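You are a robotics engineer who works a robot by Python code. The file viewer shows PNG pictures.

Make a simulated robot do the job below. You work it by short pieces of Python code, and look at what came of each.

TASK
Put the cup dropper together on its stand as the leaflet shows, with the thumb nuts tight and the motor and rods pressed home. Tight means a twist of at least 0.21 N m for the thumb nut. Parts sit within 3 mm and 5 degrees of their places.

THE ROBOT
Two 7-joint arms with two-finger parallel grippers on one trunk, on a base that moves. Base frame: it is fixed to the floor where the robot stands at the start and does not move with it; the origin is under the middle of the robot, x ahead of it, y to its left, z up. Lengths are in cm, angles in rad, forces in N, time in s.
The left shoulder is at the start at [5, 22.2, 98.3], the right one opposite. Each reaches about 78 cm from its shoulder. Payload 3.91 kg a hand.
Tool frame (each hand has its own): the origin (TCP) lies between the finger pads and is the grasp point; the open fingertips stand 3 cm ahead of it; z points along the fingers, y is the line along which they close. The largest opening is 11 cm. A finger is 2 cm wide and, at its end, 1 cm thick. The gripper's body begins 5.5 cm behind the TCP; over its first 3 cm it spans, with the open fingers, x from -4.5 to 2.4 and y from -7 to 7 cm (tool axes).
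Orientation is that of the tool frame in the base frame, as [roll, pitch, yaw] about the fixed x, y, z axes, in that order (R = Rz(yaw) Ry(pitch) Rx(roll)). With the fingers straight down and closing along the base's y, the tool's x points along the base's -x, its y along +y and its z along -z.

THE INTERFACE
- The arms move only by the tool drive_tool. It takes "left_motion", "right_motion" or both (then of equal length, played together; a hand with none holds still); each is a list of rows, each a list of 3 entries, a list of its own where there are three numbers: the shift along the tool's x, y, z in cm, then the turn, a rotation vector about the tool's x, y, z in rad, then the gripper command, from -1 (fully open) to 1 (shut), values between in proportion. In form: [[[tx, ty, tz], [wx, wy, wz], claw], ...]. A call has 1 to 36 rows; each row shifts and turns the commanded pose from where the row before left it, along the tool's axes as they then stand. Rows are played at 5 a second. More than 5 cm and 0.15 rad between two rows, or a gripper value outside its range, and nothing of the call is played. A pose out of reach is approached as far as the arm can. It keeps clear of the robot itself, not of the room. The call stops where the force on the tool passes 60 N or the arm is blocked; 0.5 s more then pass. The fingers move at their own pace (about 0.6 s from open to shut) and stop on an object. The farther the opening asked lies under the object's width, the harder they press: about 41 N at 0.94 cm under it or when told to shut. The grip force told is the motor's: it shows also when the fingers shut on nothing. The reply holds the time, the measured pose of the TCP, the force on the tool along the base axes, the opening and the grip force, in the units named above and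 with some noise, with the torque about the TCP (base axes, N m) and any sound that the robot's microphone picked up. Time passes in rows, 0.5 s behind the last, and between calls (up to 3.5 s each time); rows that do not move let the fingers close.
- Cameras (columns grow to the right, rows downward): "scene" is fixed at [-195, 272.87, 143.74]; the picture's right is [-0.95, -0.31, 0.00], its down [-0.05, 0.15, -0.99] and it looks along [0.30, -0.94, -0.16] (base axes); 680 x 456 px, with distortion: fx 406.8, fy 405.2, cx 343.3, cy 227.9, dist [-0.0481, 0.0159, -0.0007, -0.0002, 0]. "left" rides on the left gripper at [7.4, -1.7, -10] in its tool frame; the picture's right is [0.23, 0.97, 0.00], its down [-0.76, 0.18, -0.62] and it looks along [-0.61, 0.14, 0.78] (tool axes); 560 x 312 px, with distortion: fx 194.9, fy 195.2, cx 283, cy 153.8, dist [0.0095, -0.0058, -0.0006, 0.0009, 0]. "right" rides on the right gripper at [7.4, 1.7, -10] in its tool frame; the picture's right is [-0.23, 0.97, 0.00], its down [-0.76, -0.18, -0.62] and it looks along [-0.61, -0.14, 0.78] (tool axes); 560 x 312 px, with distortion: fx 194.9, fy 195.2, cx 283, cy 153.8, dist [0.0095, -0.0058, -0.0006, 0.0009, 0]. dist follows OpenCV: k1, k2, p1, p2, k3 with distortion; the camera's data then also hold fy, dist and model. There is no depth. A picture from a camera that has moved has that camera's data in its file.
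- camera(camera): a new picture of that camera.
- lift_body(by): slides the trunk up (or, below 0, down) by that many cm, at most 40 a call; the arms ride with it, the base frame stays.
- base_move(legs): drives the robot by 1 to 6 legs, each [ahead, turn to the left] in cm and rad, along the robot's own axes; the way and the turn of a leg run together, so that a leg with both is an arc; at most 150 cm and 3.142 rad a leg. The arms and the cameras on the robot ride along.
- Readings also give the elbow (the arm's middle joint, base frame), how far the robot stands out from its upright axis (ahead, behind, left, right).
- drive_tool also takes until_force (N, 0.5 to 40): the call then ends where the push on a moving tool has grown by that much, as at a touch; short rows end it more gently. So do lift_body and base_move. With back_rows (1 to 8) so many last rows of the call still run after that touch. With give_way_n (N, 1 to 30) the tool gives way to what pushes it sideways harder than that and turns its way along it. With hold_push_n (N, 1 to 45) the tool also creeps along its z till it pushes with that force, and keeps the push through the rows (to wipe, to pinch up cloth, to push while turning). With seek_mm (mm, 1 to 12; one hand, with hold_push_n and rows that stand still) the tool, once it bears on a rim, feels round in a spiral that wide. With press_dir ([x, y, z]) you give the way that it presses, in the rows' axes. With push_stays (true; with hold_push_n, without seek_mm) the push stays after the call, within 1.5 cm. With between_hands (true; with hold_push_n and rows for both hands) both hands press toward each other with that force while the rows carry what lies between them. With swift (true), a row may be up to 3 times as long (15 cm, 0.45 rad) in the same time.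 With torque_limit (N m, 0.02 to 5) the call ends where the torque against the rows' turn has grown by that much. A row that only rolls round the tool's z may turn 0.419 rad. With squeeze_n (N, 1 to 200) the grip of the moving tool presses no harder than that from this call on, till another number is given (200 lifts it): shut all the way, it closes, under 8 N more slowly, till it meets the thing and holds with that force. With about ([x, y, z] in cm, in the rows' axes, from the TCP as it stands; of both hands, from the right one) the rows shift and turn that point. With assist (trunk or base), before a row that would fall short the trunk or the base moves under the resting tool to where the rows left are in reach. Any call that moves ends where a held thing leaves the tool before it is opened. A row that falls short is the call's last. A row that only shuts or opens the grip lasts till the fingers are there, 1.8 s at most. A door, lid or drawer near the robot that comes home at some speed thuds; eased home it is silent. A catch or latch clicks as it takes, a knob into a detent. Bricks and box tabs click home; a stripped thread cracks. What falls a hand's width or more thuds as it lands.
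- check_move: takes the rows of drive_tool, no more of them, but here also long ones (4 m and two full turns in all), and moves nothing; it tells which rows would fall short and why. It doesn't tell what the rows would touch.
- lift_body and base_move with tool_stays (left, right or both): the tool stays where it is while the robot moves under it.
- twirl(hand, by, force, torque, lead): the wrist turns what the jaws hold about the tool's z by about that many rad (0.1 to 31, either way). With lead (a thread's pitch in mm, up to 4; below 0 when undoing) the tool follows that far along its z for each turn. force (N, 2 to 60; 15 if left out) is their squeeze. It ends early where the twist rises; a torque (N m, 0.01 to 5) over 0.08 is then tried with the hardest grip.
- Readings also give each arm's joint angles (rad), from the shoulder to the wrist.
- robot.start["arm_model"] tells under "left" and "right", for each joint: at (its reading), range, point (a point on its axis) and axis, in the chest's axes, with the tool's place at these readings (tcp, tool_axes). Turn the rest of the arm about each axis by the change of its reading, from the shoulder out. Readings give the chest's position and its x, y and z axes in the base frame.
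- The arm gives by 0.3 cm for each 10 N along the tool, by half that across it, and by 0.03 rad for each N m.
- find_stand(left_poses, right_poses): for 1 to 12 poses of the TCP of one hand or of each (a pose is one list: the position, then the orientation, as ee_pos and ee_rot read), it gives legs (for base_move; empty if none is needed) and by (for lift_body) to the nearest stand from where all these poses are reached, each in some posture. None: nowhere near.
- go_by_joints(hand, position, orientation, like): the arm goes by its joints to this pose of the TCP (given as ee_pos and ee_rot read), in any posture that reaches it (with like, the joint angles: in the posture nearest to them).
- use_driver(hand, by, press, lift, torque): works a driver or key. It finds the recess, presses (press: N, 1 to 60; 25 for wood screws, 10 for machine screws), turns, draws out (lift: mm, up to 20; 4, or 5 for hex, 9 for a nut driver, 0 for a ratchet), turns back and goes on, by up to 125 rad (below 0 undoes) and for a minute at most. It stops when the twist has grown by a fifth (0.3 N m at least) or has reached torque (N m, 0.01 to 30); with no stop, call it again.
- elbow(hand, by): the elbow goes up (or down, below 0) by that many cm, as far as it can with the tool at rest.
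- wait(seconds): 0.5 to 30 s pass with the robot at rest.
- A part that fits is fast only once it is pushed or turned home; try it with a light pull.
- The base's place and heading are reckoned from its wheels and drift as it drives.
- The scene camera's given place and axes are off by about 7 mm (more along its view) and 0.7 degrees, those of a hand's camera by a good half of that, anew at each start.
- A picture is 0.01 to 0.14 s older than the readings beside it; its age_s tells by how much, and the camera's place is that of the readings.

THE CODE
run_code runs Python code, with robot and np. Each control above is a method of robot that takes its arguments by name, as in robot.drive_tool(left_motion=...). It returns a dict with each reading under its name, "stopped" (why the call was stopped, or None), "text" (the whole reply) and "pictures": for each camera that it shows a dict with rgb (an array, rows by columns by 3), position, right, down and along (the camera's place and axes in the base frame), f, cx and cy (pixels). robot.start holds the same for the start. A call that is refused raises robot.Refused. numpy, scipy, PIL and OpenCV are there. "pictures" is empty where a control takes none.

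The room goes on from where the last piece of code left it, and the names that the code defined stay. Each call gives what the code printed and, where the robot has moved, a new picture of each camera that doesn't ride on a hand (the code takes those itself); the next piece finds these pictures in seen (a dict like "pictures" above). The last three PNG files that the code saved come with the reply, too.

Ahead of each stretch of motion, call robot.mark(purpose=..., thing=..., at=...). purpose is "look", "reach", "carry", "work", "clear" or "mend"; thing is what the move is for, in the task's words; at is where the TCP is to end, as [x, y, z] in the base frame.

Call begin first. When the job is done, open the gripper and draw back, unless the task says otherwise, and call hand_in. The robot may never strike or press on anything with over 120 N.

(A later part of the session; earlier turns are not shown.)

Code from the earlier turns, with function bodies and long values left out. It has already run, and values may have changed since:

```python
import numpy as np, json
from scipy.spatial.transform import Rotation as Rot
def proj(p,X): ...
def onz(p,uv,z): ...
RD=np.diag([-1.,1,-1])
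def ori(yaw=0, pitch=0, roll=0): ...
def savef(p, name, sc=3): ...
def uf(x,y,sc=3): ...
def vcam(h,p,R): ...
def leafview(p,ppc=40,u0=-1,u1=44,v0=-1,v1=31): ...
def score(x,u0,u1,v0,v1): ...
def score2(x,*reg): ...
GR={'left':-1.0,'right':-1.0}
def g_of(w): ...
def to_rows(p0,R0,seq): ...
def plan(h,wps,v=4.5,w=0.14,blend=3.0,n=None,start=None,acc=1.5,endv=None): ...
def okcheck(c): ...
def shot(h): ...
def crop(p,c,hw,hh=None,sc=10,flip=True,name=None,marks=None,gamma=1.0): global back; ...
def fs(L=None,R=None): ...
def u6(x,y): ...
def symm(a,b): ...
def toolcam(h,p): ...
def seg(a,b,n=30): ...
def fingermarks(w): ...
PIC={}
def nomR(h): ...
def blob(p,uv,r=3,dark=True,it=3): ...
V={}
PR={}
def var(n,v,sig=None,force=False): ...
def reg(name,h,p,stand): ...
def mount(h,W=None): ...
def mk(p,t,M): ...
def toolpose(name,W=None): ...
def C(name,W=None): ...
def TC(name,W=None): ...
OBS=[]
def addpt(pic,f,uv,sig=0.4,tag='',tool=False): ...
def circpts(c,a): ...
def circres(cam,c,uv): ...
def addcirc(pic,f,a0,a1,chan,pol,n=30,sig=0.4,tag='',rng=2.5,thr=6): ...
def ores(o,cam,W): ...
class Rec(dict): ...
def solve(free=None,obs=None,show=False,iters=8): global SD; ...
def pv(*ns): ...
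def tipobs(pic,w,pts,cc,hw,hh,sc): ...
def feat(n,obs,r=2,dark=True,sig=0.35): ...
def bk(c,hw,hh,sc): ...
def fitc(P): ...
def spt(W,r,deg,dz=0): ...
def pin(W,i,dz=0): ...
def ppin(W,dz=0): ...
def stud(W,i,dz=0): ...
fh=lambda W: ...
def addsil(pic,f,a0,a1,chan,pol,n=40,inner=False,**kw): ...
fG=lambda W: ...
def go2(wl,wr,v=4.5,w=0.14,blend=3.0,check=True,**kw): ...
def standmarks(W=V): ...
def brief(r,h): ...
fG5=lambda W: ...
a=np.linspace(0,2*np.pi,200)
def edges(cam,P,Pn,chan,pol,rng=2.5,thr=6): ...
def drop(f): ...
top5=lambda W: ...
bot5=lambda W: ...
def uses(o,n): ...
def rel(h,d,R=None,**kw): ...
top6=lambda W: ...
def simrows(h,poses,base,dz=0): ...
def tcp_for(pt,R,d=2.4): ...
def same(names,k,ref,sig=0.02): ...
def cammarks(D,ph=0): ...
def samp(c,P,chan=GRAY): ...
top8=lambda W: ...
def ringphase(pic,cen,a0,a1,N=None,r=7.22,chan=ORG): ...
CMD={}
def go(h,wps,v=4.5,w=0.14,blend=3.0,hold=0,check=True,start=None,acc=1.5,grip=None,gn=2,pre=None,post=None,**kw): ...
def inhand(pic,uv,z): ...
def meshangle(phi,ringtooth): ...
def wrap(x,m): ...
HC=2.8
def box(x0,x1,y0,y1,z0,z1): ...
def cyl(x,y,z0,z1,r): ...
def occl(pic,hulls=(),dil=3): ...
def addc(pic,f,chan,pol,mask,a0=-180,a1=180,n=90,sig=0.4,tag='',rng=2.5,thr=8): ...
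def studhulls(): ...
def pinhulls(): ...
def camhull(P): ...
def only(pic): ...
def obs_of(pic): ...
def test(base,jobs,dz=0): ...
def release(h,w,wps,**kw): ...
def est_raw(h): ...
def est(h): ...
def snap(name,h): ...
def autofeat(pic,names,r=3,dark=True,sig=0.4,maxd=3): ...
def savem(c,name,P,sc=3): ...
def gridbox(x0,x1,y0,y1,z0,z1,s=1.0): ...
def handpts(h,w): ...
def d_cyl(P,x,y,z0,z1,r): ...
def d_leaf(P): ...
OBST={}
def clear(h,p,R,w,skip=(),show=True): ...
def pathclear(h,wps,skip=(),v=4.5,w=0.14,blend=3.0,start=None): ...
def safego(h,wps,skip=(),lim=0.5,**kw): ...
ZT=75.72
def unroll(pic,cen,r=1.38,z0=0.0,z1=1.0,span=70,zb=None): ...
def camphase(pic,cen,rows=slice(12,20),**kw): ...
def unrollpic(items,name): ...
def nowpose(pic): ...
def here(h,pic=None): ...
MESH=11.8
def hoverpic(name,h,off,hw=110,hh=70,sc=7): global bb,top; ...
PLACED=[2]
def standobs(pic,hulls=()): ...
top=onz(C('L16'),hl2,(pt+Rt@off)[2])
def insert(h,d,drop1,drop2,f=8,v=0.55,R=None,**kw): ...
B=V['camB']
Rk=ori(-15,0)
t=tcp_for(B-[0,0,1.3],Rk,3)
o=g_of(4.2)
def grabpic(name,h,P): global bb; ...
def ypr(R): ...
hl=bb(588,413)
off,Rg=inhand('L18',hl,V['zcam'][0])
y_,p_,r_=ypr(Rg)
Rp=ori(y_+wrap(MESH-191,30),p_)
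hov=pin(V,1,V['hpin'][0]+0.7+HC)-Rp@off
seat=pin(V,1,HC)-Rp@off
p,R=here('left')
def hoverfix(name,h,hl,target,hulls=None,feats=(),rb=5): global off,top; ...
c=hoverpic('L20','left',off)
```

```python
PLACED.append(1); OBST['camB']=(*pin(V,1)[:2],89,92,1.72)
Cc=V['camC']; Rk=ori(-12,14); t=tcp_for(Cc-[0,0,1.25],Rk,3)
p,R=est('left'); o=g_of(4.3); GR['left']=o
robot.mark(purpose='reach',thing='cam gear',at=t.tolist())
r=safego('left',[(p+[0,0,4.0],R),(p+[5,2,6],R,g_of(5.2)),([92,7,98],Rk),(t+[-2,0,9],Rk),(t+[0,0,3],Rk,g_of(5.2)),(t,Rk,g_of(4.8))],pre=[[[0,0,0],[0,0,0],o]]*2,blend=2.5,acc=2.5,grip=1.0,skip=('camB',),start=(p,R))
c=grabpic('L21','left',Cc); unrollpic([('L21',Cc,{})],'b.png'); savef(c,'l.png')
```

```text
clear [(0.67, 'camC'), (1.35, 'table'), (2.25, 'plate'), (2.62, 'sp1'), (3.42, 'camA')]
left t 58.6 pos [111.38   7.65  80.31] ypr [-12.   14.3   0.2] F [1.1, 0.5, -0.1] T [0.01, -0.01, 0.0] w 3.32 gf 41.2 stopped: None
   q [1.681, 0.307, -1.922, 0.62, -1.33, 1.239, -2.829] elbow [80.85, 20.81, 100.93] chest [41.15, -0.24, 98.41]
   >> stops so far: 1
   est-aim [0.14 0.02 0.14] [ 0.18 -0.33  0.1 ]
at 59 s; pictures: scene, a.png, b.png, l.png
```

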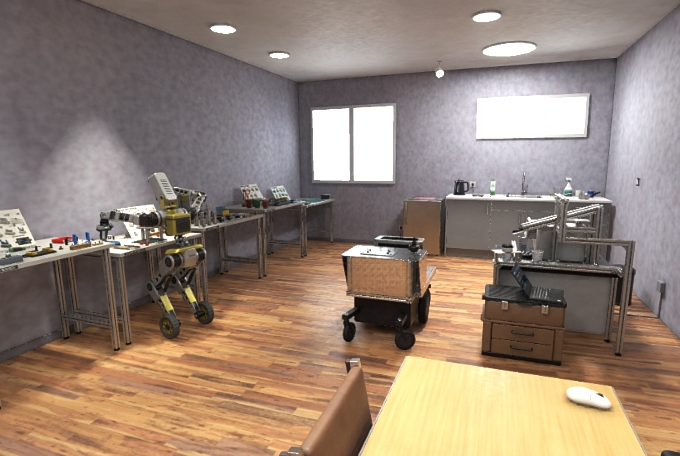

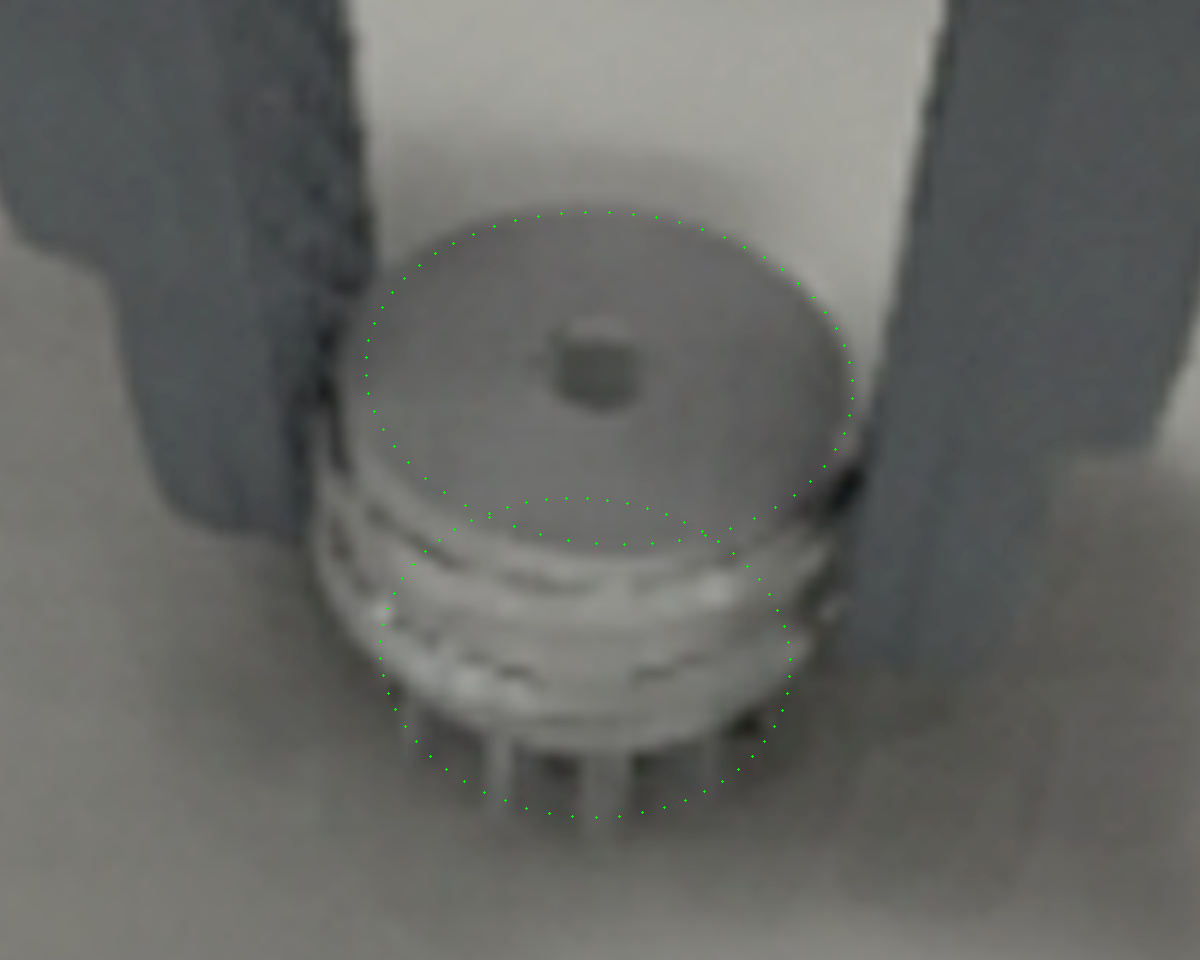

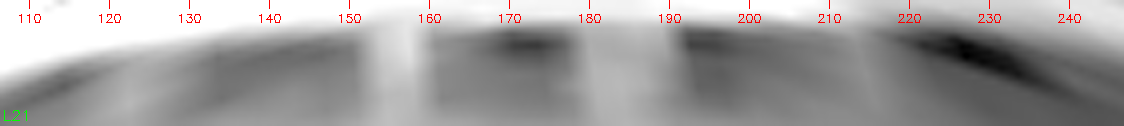

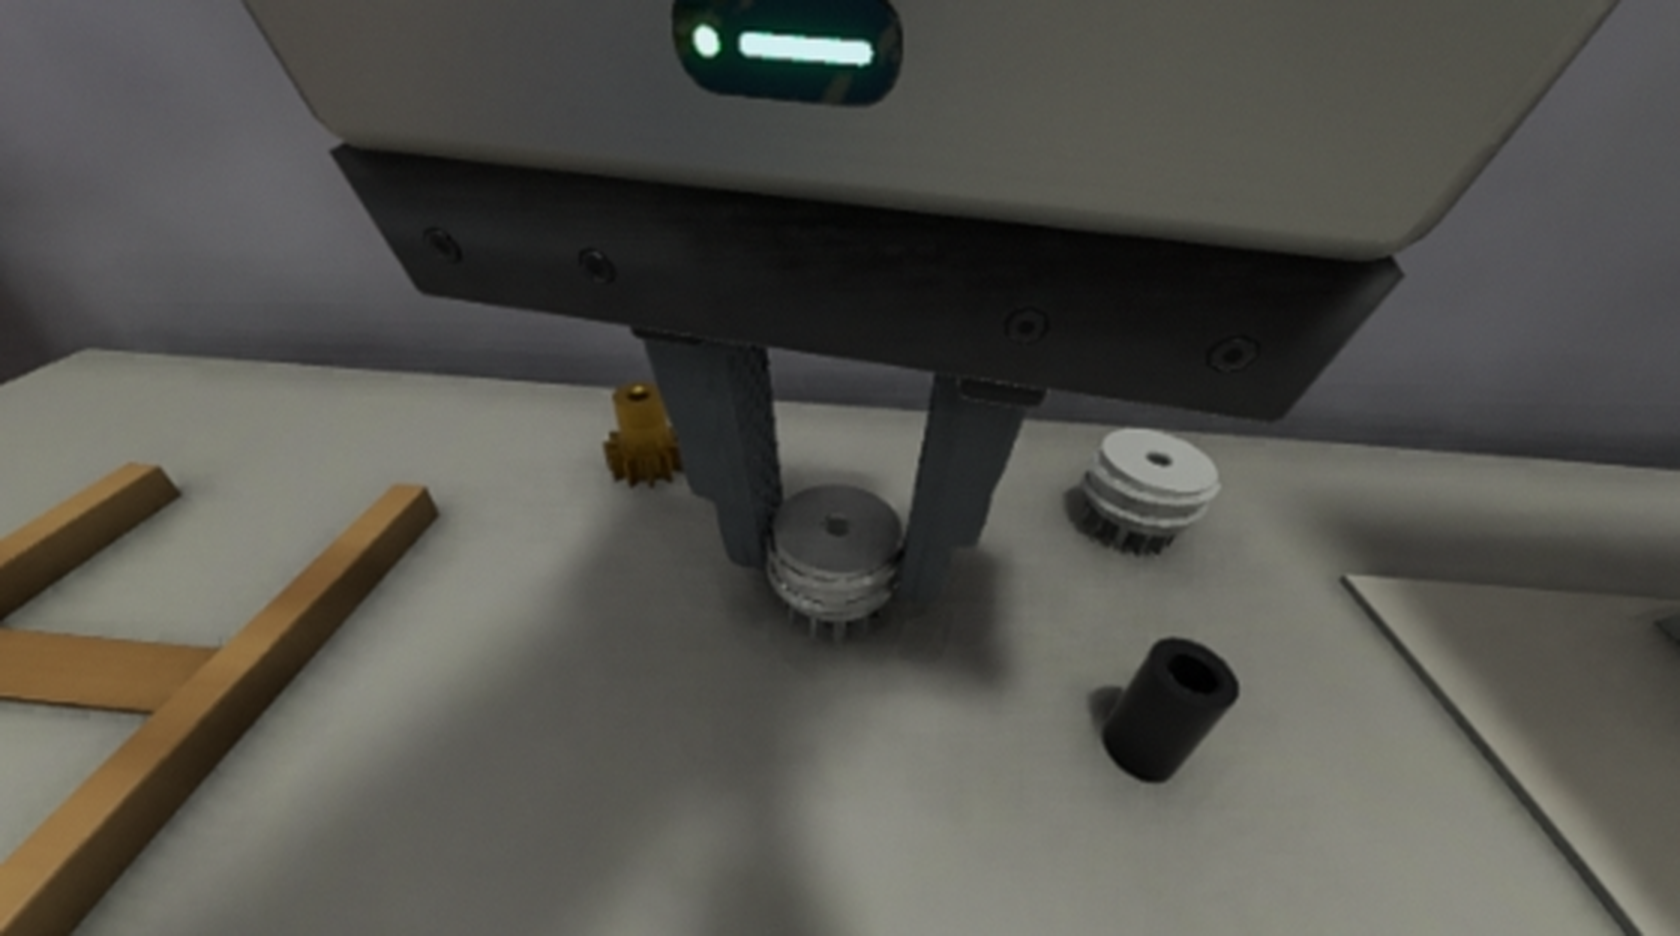

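```python
hl=bb(597,366)
feat('camE',[('L21',uf(1159,459))],r=6); feat('pinion',[('L21',uf(638,394))],r=0); feat('sp1',[('L21',uf(1193,673))],r=0); solve(); pv('camE','pinion','sp1','pic_L21')
unrollpic([('L21',V['camE'],{}),('L21',V['pinion'],{})],'b.png')
off,Rg=inhand('L21',hl,V['zcam'][0]); print(off,ypr(Rg))
del OBST['camC']; OBST['camE']=(*V['camE'][:2],75,78.5,1.72)
y_,p_,r_=ypr(Rg); Rp=ori(y_+wrap(MESH-187.5,30),p_)
hov=pin(V,4,V['hpin'][0]+0.7+HC)-Rp@off; seat=pin(V,4,HC)-Rp@off
p,R=here('left'); print(clear('left',seat,Rp,4.3))
robot.mark(purpose='carry',thing='cam gear',at=seat.tolist())
r=safego('left',[(p+[-0.5,0,4],R),([102,6,92],R),([88,0,101],R),(hov+[2,1,4.5],Rp),(hov+[0,0,3.0],Rp),(hov,Rp)],blend=2.2,acc=2,hold=1)
c=hoverpic('L22','left',off)
d=hoverfix('L22','left',hl,pin(V,4),feats=['lh0','lh1','lh2','lr1','lr2','lr3'])
```

```text
camE [115.43  -1.86  78.57] +- [0.13 0.09 0.08]
pinion [117.92  14.16  78.42] +- [0.31 0.16 0.19]
sp1 [108.16   0.63  78.52] +- [0.1  0.07 0.1 ]
pic_L21 [ 0.05  0.01  0.01 -0.   -0.    0.  ] +- [0.05 0.04 0.04 0.   0.   0.  ]
[-0.08371395  0.00332848  1.8701614 ] (np.float64(-11.946101663784905), np.float64(14.283641877896255), np.float64(0.24576978626709184))
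[(1.44, 'plate'), (3.72, 'camD'), (3.95, 'stud2'), (5.73, 'camB')]
clear [(2.19, 'table'), (3.53, 'stud0'), (4.6, 'plate'), (4.76, 'camD'), (4.93, 'stud2')]
left t 62.0 pos [71.22 -9.75 97.08] ypr [-7.4 14.4 -0.3] F [-0.5, -0.4, 0.4] T [0.03, -0.03, 0.0] w 3.32 gf 41.0 stopped: None
   q [2.407, 0.18, -1.728, 1.904, -1.03, 1.377, -1.428] elbow [71.17, 19.17, 120.32] chest [41.06, -0.3, 98.54]
   >> stops so far: 1
   est-aim [ 0.24 -0.16  0.11] [-0.36 -0.07  0.24]
edges 55 29 6
   lh0 [ 0.1 -0.1]   lr1 [-0.1  0.2]   lr2 [ 0.2 -0. ]
hole [280.3 136.5] [280.4 136. ] top [71.6  -9.83 95.28] off [-0.03 -0.01  1.86] need [-0.18  0.23] pose-cmd [ 0.23 -0.22  0.12] [-7.3 14.4 -0.4]
at 62 s; pictures: scene, b.png, a.png
```

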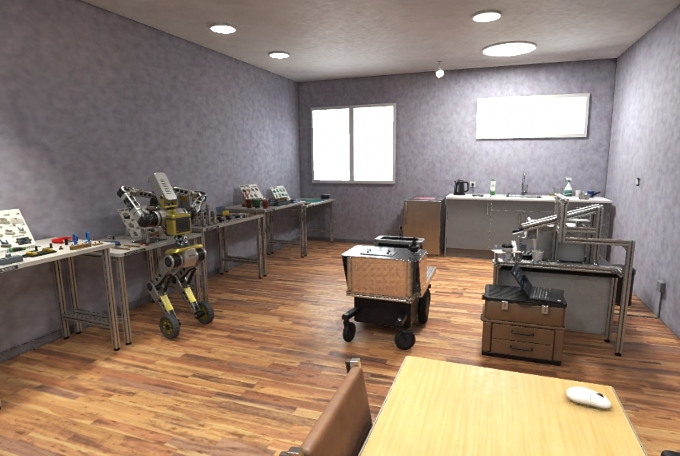

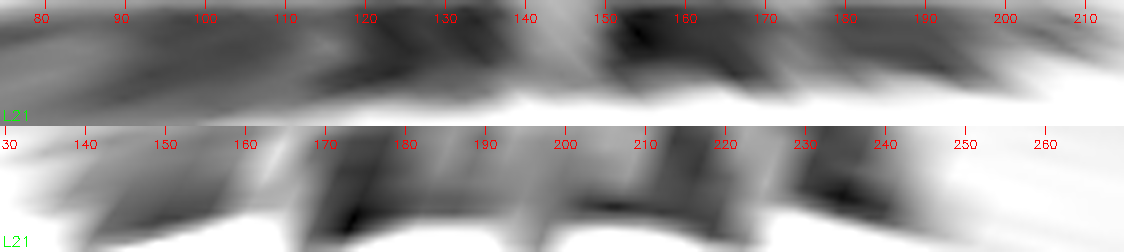

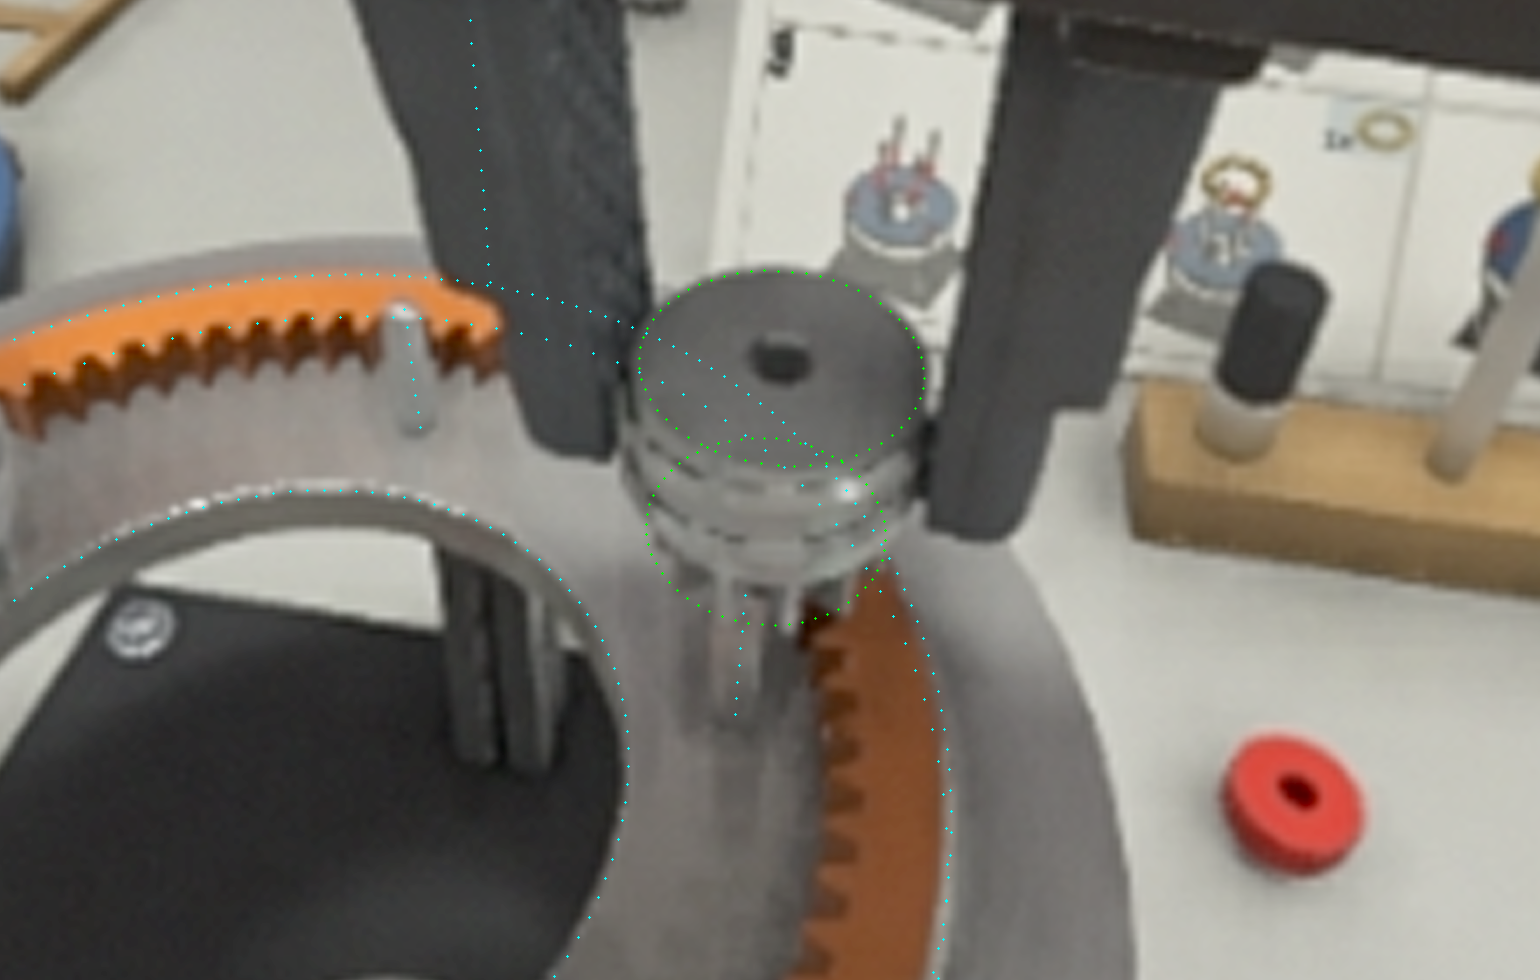

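```python
drop(lambda o:o['pic']=='L16' and o['tag']=='camE')
r=insert('left',[-0.17,0.17],0.45,top[2]-V['S'][2]-2.8+0.35)
c=hoverpic('L23','left',off); print('cam top above plate',top[2]-V['S'][2],top,pin(V,4))
solve(); pv('camE')
```

```text
left t 64.4 pos [70.93 -9.36 93.81] ypr [-7.4 14.7 -0.4] F [-0.1, 0.2, 1.5] T [-0.01, 0.03, -0.02] w 3.32 gf 41.7 stopped: stopped in row 8 (left hand): the force on the tool changed by as much as was asked; the commanded pose now lies on the row's line, as far along as the tool got
   q [2.368, 0.169, -1.765, 1.979, -1.1, 1.309, -1.358] elbow [71.87, 18.46, 119.84] chest [41.06, -0.29, 98.53]
   >> stops so far: 1
   >> stopped in row 8 (left hand): the force on the tool changed by as much as was asked; the commanded pose now lies on the row's line, as far along as the tool got
   est-aim [-0.07  0.12  0.41] [-0.04 -0.27 -0.07]
cam top above plate 2.8461552056293726 [71.37186604 -9.50501835 92.07116577] [71.40710647 -9.60803128 89.22501056]
camE [115.45  -1.96  78.56] +- [0.14 0.11 0.08]
at 64 s; pictures: scene, a.png
```

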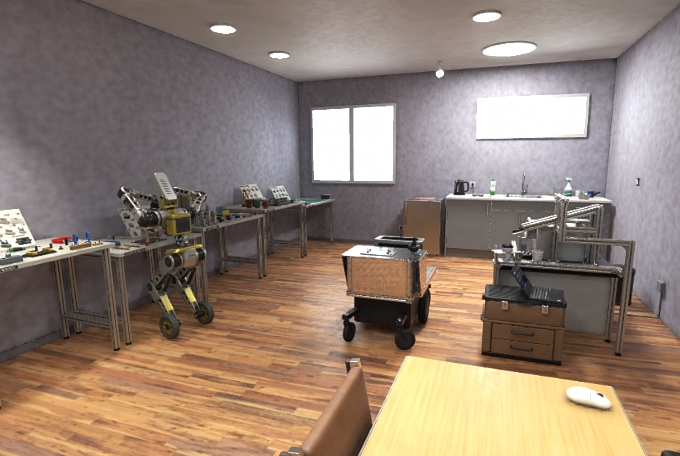

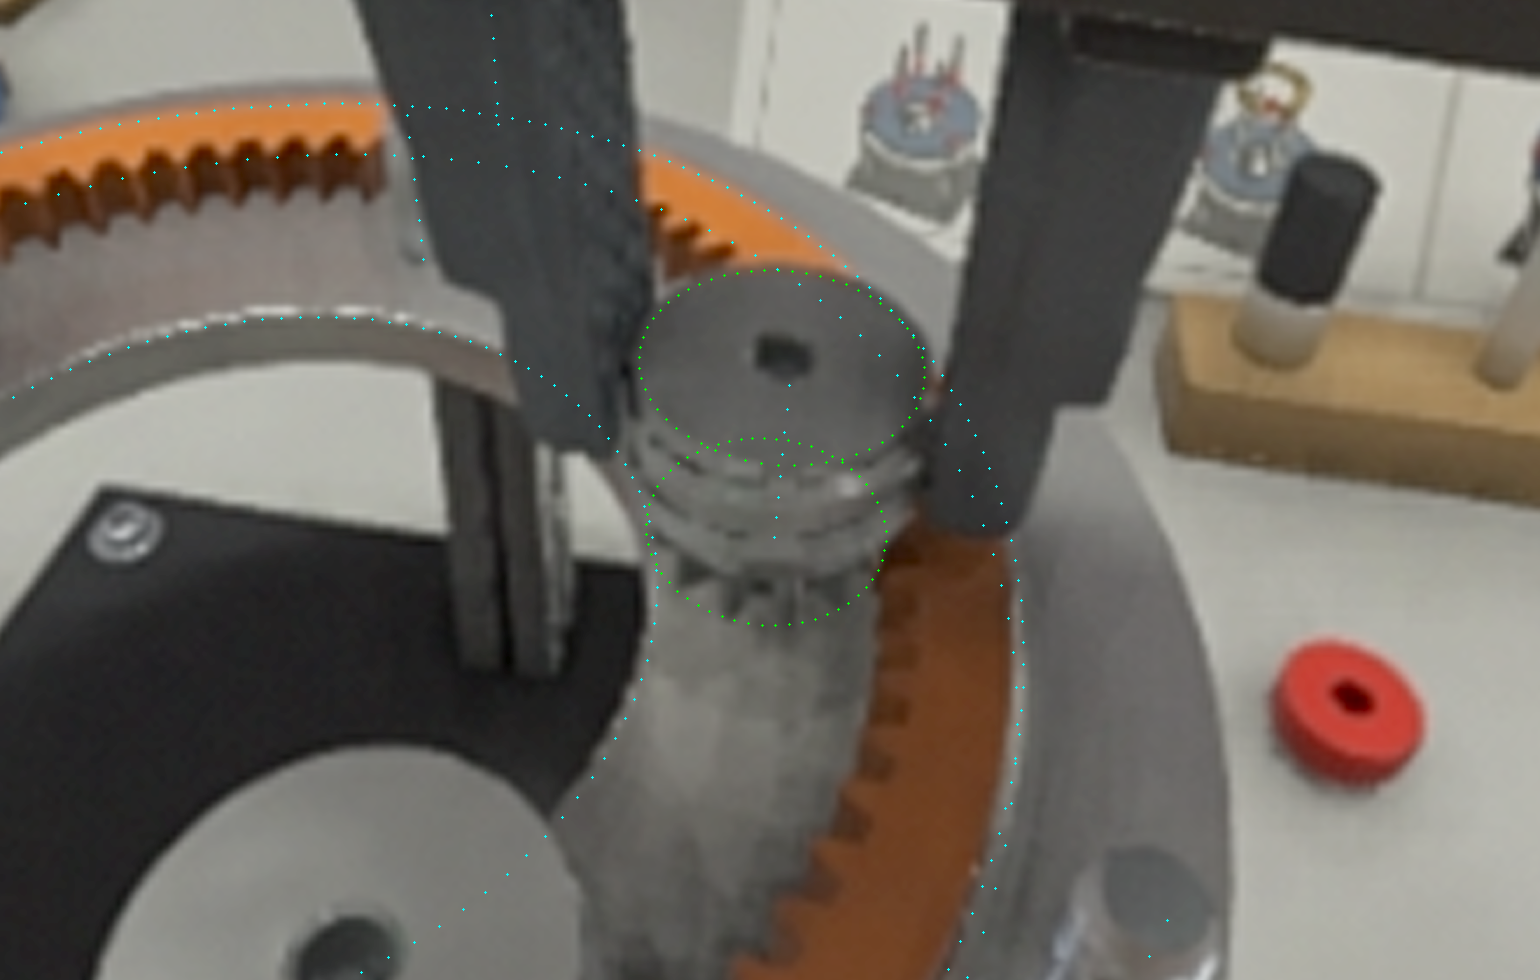

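```python
PLACED.append(4); OBST['camC']=(*pin(V,4)[:2],89,92,1.72); OBST['sp1']=(*V['sp1'][:2],75,78.6,.7)
E=V['camE']; p,R=est('left'); o=g_of(4.3); GR['left']=o
for yaw,tilt in((-22,31),(-30,32),(-35,33),(-15,32)):
    Rk=ori(yaw,tilt); t=tcp_for(E-[0,0,1.1],Rk,3)
    wps=[(p+[0,0,4.5],R),(p+[4,4,7],R,g_of(5.2)),([92,7,98],Rk),([107,4,90],Rk),(t+[-1.2,0.6,3.5],Rk,g_of(5.2)),(t,Rk,g_of(4.8))]
    rows,seq=plan('left',wps,blend=2.2,acc=2.5); print(yaw,tilt,pathclear('left',wps,('camC',),blend=2.2),robot.check_move(left_motion=rows)['text'][:100],len(rows))
```

```text
-22 31 [(0.59, 'camE'), (1.24, 'table'), (1.41, 'leaf'), (2.18, 'plate'), (2.19, 'stud0')] every row is in reach 17
-30 32 [(0.6, 'camE'), (1.23, 'table'), (2.07, 'leaf'), (2.18, 'plate'), (2.19, 'stud0')] every row is in reach 17
-35 33 [(0.6, 'camE'), (1.21, 'table'), (2.18, 'plate'), (2.2, 'stud0'), (2.62, 'leaf')] left hand would fall short: row 15, 16 (row 15: joint 7 at its end (1 is at the shoulder); short by  17
-15 32 [(0.58, 'camE'), (0.86, 'leaf'), (1.23, 'table'), (2.18, 'plate'), (2.21, 'stud0')] every row is in reach 17
at 64 s; pictures: scene
```

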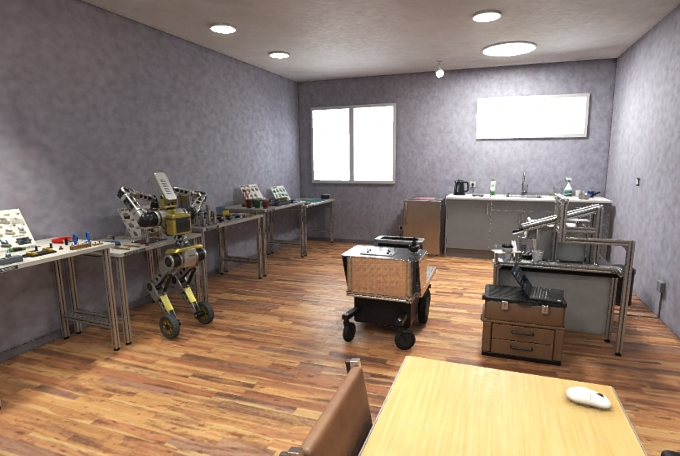

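```python
Rk=ori(-27,32); t=tcp_for(E-[0,0,1.1],Rk,3)
wps=[(p+[0,0,4.5],R),(p+[4,4,7],R,g_of(5.2)),([92,7,98],Rk),([107,4.5,90],Rk),(t+[-1.2,0.6,3.5],Rk,g_of(5.3)),(t,Rk,g_of(4.9))]
robot.mark(purpose='reach',thing='cam gear',at=t.tolist())
r=safego('left',wps,pre=[[[0,0,0],[0,0,0],o]]*2,blend=2.2,acc=3,grip=1.0,skip=('camC',),start=(p,R))
c=grabpic('L24','left',E); unrollpic([('L24',E,{})],'b.png'); savef(c,'l.png')
```

```text
clear [(0.64, 'camE'), (1.23, 'table'), (1.87, 'leaf'), (2.18, 'plate'), (2.19, 'stud0')]
left t 69.7 pos [113.92  -1.11  79.95] ypr [-26.9  31.7  -0. ] F [0.1, 0.3, 1.2] T [-0.01, 0.02, 0.02] w 3.32 gf 40.3 stopped: None
   q [1.614, 0.241, -1.841, 0.672, -1.449, 0.899, -2.932] elbow [80.86, 18.63, 99.18] chest [41.2, -0.22, 98.43]
   >> stops so far: 1
   est-aim [-0.16  0.19 -0.07] [0.14 0.26 0.09]
at 70 s; pictures: scene, a.png, b.png, l.png
```

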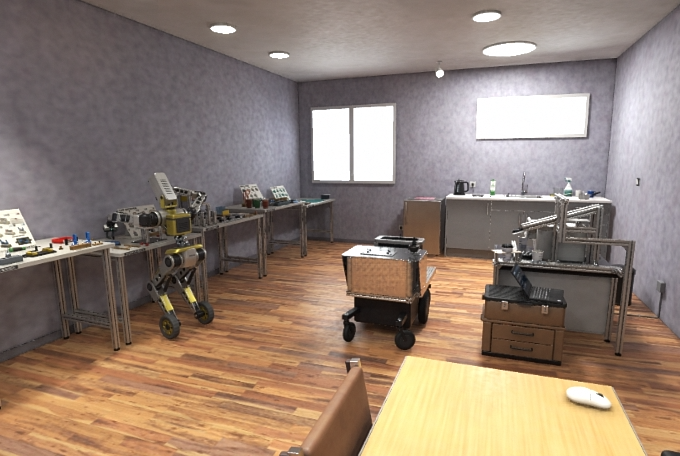

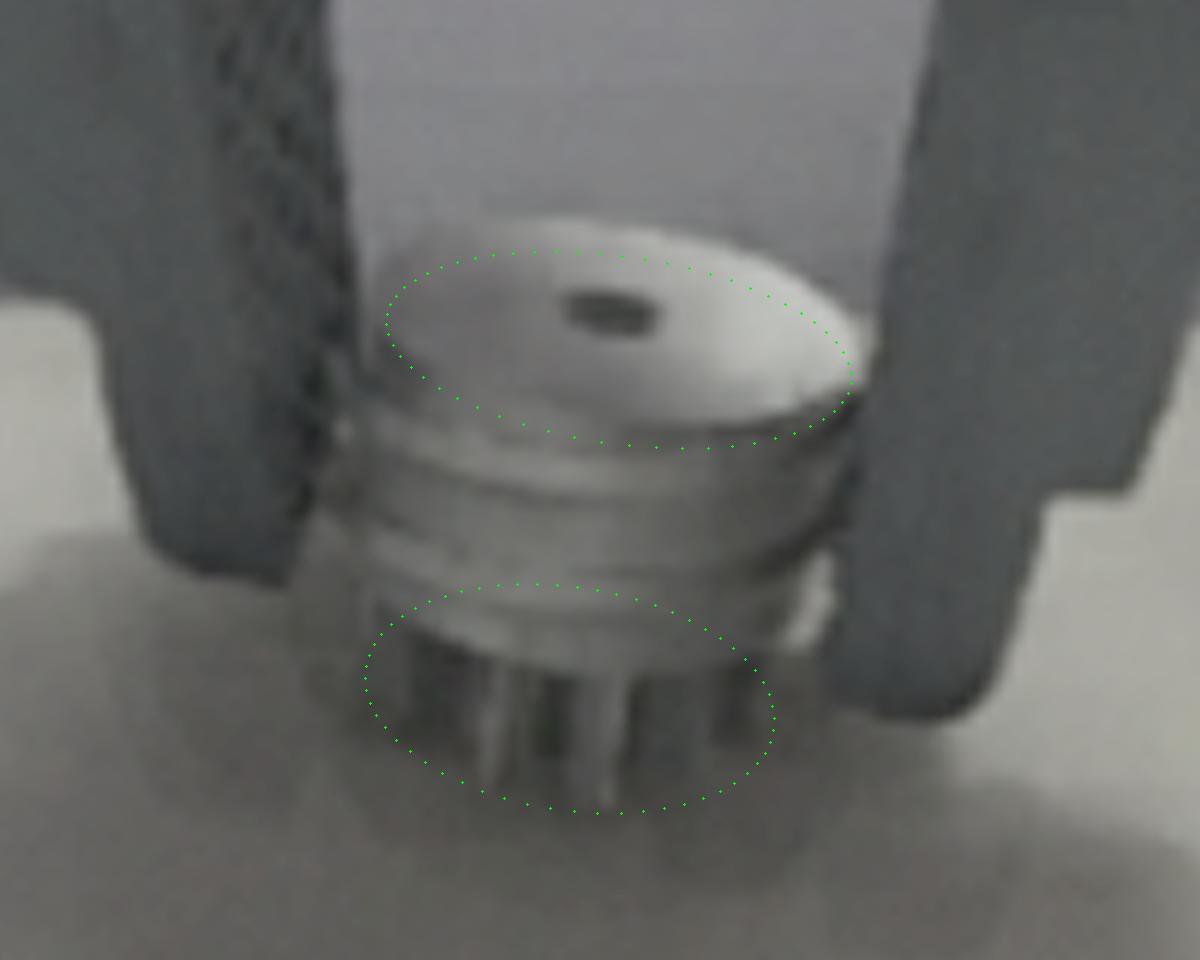

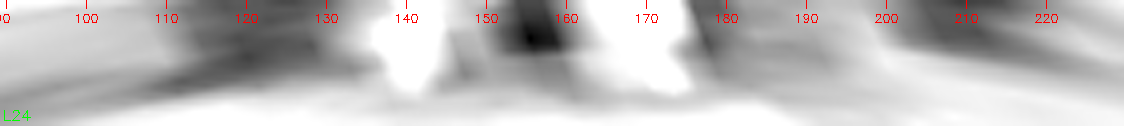

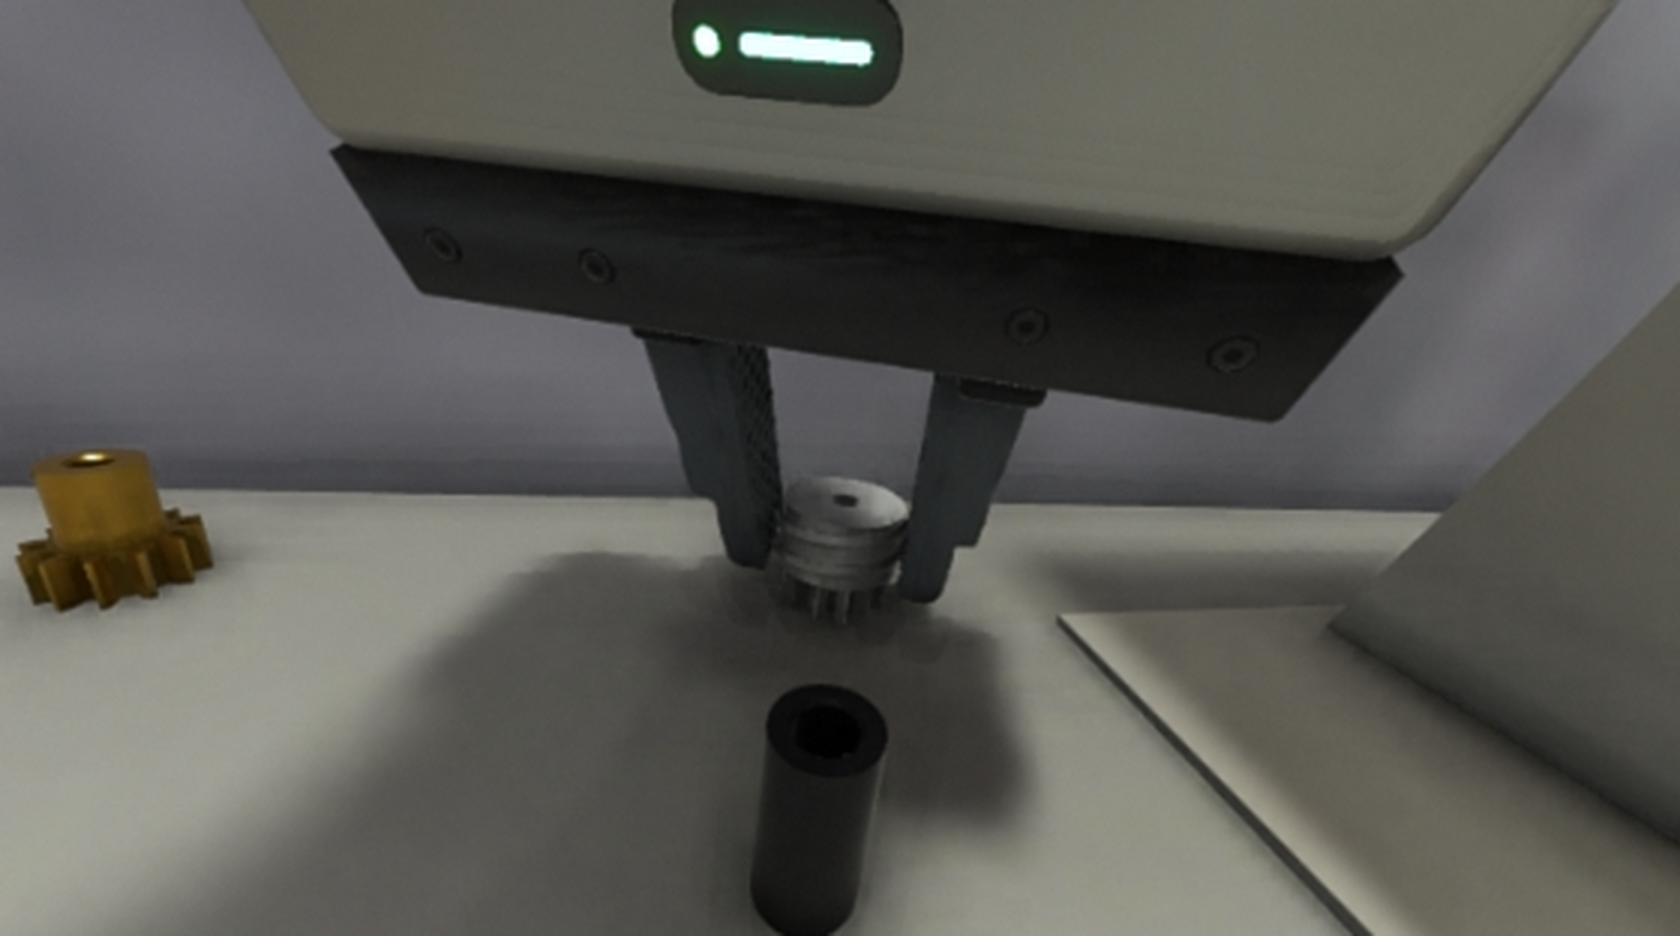

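```python
hl=bb(611,313)
feat('sp1',[('L24',uf(827,730))],r=0); feat('pinion',[('L24',uf(90,459))],r=0)
solve(show=1.05); pv('camE','pinion','sp1','pic_L24','zcam')
off,Rg=inhand('L24',hl,V['zcam'][0]); pt,Rt=toolpose('L24'); Eh=pt+Rt@off; print(off,ypr(Rg),Eh)
c=C('L24'); cc=proj(c,Eh-[0,0,1]); crop(c,cc,30,30,sc=16,name='a.png',marks=[proj(c,np.vstack([circpts([*Eh,1.55],a),circpts([Eh[0],Eh[1],Eh[2]-2.8,1.4],a)]))],gamma=0.6)
unrollpic([('L24',Eh,dict(zb=Eh[2]-2.8)),('L24',V['pinion'],{})],'b.png')
Pn=V['pinion']; crop(c,proj(c,Pn-[0,0,1.2]),42,35,sc=14,name='c.png',marks=[proj(c,np.vstack([circpts([*Pn,0.8],a),circpts([Pn[0],Pn[1],ZT,1.4],a),circpts([Pn[0],Pn[1],ZT+1,1.4],a)]))],gamma=0.6);
```

```text
L1 tip 2 rms 1.11 [1.6 0.2]
   L1 tip 2 rms 1.10 [ 1.5 -0. ]
   L22 ring 6 rms 1.48 mean -0.73
camE [115.43  -1.97  78.61] +- [0.14 0.1  0.08]
pinion [117.49  13.95  78.75] +- [0.19 0.12 0.12]
sp1 [108.09   0.61  78.67] +- [0.09 0.06 0.09]
pic_L24 [-0.02 -0.01 -0.04 -0.    0.   -0.  ] +- [0.04 0.04 0.04 0.   0.   0.  ]
zcam [78.61] +- [0.07]
[-1.05706557 -0.00845363  2.16236928] (np.float64(-26.90940220231793), np.float64(31.709656318708056), np.float64(-0.014012147951736878)) [115.66423212  -1.99819285  78.60683491]
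at 70 s; pictures: a.png, b.png, c.png
```

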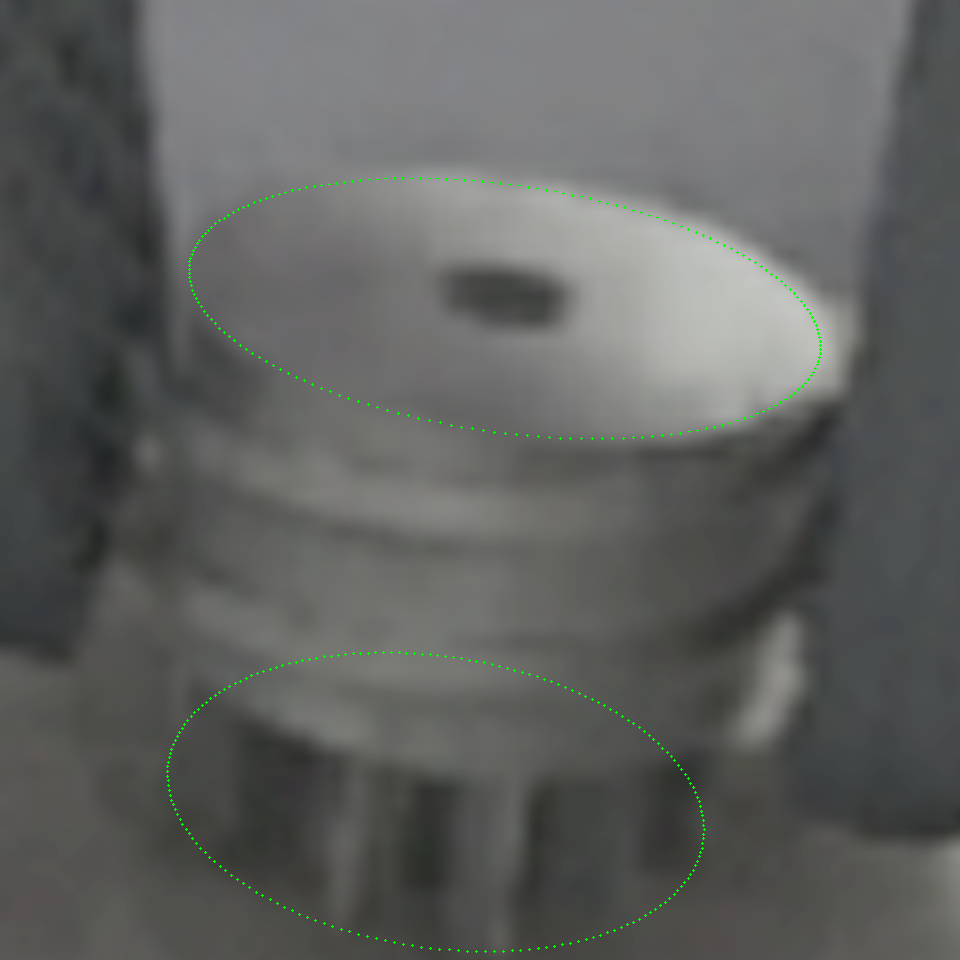

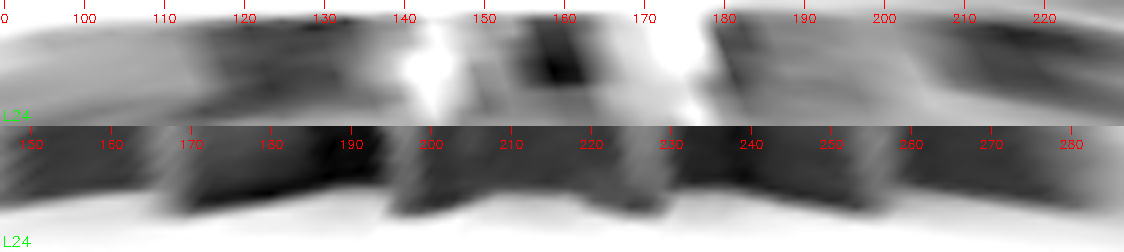

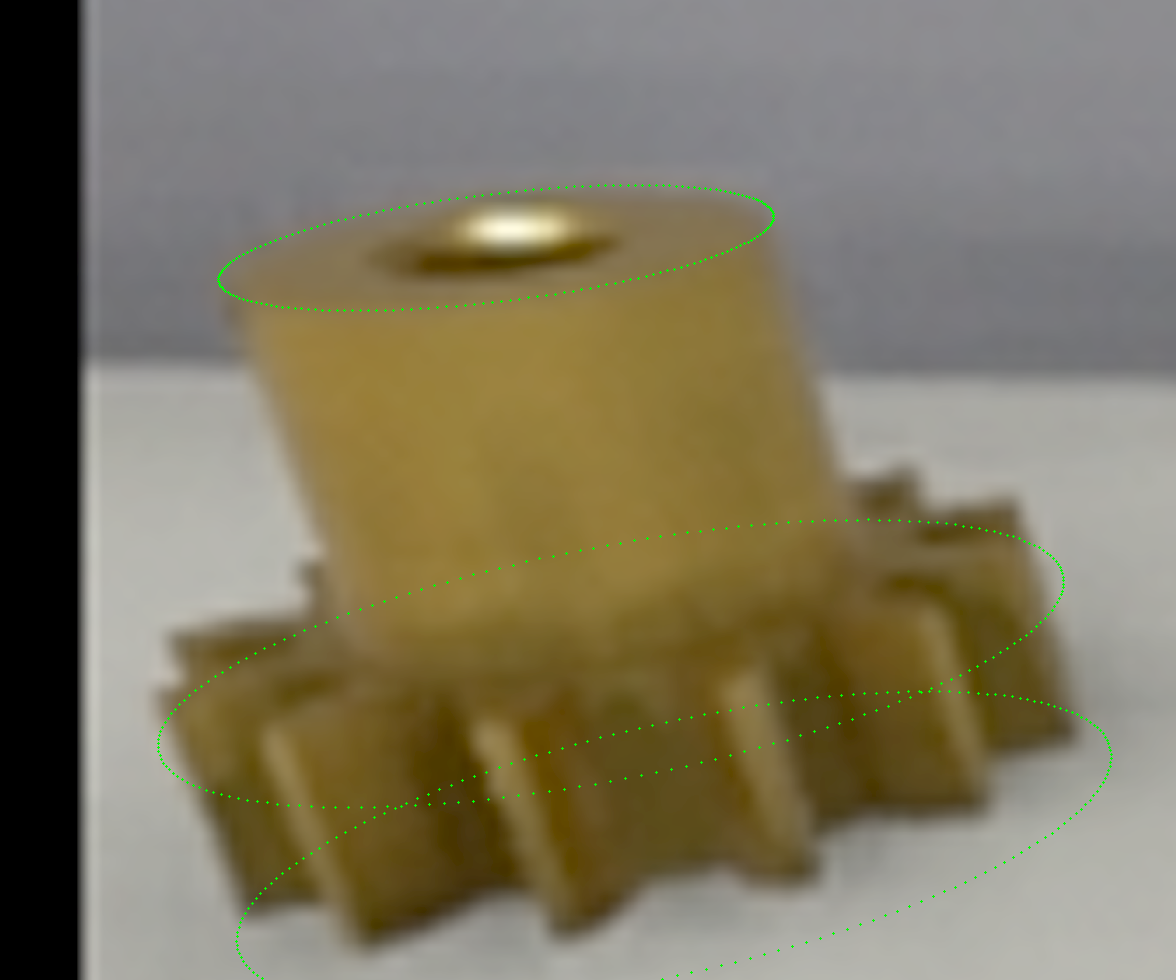

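```python
var('tipz',3.0,0.15); var('foc_left',1.0,0.003); var('foc_right',1.0,0.003)
def mkf(c,h,W):
    W=W or V; k=W['foc_'+h][0]; c['f']=c['f']*k; c['fy']=c['fy']*k; return c
def C(name,W=None):
    e=PIC[name]; pt,Rt=toolpose(name,W); t,M=mount(e['h'],W); return mkf(mk(e['p'],pt+Rt@t,Rt@M),e['h'],W)
def TC(name,W=None):
    e=PIC[name]; t,M=mount(e['h'],W); return mkf(mk(e['p'],t,M),e['h'],W)
import inspect
def solve(free=None,obs=None,show=False,iters=8):
    obs=OBS if obs is None else obs
    def cam_of(o,W): return None if o['pic'] is None else (TC if o['tool'] else C)(o['pic'],W)
    deps=[];cdeps=[]
    for o in obs:
        W=Rec(V); cm=cam_of(o,W); cdeps.append(set(W.used)); ores(o,cm,W); deps.append(W.used)
    names=[n for n in V if any(n in d for d in deps) and (free is None or (free(n) if callable(free) else n in free))]
    off={};k=0
    for n in names: off[n]=k; k+=len(V[n])
    for it in range(iters):
        H=np.eye(k)*1e-6; g=np.zeros(k); cache={}
        def cc(o,n=None,j=0,W=V):
            key=(o['pic'],o['tool'],n,j)
            if key not in cache: cache[key]=cam_of(o,W)
            return cache[key]
        for o,d,cd in zip(obs,deps,cdeps):
            r0=ores(o,cc(o),V); sg=o['sig']; cols=[];idx=[]
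            for n in d:
                if n not in off: continue
                for j in range(len(V[n])):
                    W=dict(V); W[n]=V[n].copy(); W[n][j]+=1e-4
                    cols.append((ores(o,cc(o,n,j,W) if n in cd else cc(o),W)-r0)/1e-4); idx.append(off[n]+j)
            if not idx: continue
            J=np.array(cols).T; hub=o.get('hub',0.6 if o['k']!='g' else 100); w=1/sg**2/np.sqrt(1+(r0/hub)**2) if it<2 else 1/sg**2/(1+(r0/(1.5*hub))**2)
            H[np.ix_(idx,idx)]+=J.T@(J*w[:,None]); g[idx]+=J.T@(w*r0)
        for n in names:
            m,s=PR[n]
            if s is not None:
                i=np.arange(off[n],off[n]+len(m)); H[i,i]+=1/s**2; g[i]+=(V[n]-m)/s**2
        dx=-np.linalg.solve(H,g)
        for n in names: V[n]=V[n]+dx[off[n]:off[n]+len(V[n])]
        if np.abs(dx).max()<1e-3 and it>2: break
    global SD; sd=np.sqrt(np.diag(np.linalg.inv(H))); SD={n:sd[off[n]:off[n]+len(V[n])] for n in names}
    if show:
        for o in obs:
            r0=ores(o,cam_of(o,V),V)
            if show is True or np.sqrt((r0**2).mean())>show: print('  ',o['pic'],o['tag'],len(r0),'rms %.2f'%np.sqrt((r0**2).mean()),np.round(r0,1) if len(r0)==2 else 'mean %.2f'%r0.mean())
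drop(lambda o:o['tag']=='tip' or (o['pic']=='L22' and o['tag']=='ring' and len(o['uv'])<8))
def tipobs(pic,w,pts,cc,hw,hh,sc):
    for (sy,sx),(x,y) in pts.items():
        uv=(cc[0]-((x+.5)/sc-hw),cc[1]-((y+.5)/sc-hh))
        addpt(pic,lambda W,sx=sx,sy=sy:[sx*W['tipa'][0],sy*w/2,W['tipz'][0]],uv,0.7,'tip',tool=True)
tipobs('L1',10.96,{(1,-1):(502,385),(1,1):(440,513),(-1,-1):(1442,566),(-1,1):(1443,718)},(283.445,144.506),130,60,7)
tipobs('R2',10.97,{(1,-1):(432,545),(1,1):(438,706),(-1,-1):(1372,366),(-1,1):(1440,490)},(283.55,144.65),130,60,7)
addpt('L24',lambda W:W['camE'],hl,0.6,'camE')
b=bk(proj(c,Pn-[0,0,1.2]),42,35,14); var('zt',75.9); var('phP',16.5); var('hgear',1.0,0.1)
def ptooth(W,k,dz): t=np.radians(W['phP'][0]+30*k); return [W['pinion'][0]+1.4*np.cos(t),W['pinion'][1]+1.4*np.sin(t),W['zt'][0]+dz]
for k,q in{5:(355,948),6:(560,938),7:(808,882),8:(985,808)}.items(): addpt('L24',lambda W,k=k:ptooth(W,k,0),b(*q),0.6,'ptb')
for k,q in{5:(270,728),6:(485,720),7:(742,668),8:(932,603)}.items(): addpt('L24',lambda W,k=k:ptooth(W,k,W['hgear'][0]),b(*q),0.6,'ptt')
solve(show=0.9,iters=12); pv('camE','pinion','sp1','pic_L24','zcam','zt','phP','hgear','tipz','tipa','foc_left','foc_right','cam_left','cam_right','S','hcam','zlid','zyel','pc'); print(V['foc_left'],V['foc_right'])
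```

```text
R0 yh2 2 rms 0.94 [-0.9  1. ]
   L6 pinbase4 2 rms 0.95 [ 0.9 -1. ]
   R3 studbase2 2 rms 1.02 [-0.7 -1.3]
   L16 ring 24 rms 0.96 mean -0.26
   L1 tip 2 rms 0.96 [1.4 0.2]
   L1 tip 2 rms 0.93 [ 1.3 -0. ]
camE [115.41  -1.94  78.71] +- [0.13 0.09 0.1 ]
pinion [117.64  14.06  78.73] +- [0.15 0.1  0.12]
sp1 [108.09   0.61  78.72] +- [0.09 0.06 0.11]
pic_L24 [-0.02 -0.03 -0.06 -0.    0.   -0.  ] +- [0.04 0.04 0.04 0.   0.   0.  ]
zcam [78.7] +- [0.1]
zt [75.95] +- [0.13]
phP [16.5] +- [1.12]
hgear [1.09] +- [0.03]
tipz [2.9] +- [0.09]
tipa [0.91] +- [0.02]
foc_left [1.] +- [0.]
foc_right [1.] +- [0.]
cam_left [ 4.467e-01  9.560e-02 -2.365e-01 -3.900e-03  1.000e-04  8.000e-04] +- [0.0369 0.0327 0.0878 0.0008 0.0009 0.001 ]
cam_right [0.3374 0.5789 0.0195 0.0064 0.0043 0.0032] +- [0.043  0.0335 0.0913 0.0012 0.0011 0.0011]
S [ 6.983e+01 -3.820e+00  8.932e+01 -5.000e-02] +- [0.04 0.03 0.09 0.  ]
hcam [2.79] +- [0.16]
zlid [78.29] +- [0.11]
zyel [76.58] +- [0.14]
pc [ 61.48 -14.37  76.15] +- [0.08 0.08 0.22]
[0.99790488] [0.99938423]
at 70 s; pictures: none, as the robot has not moved
```

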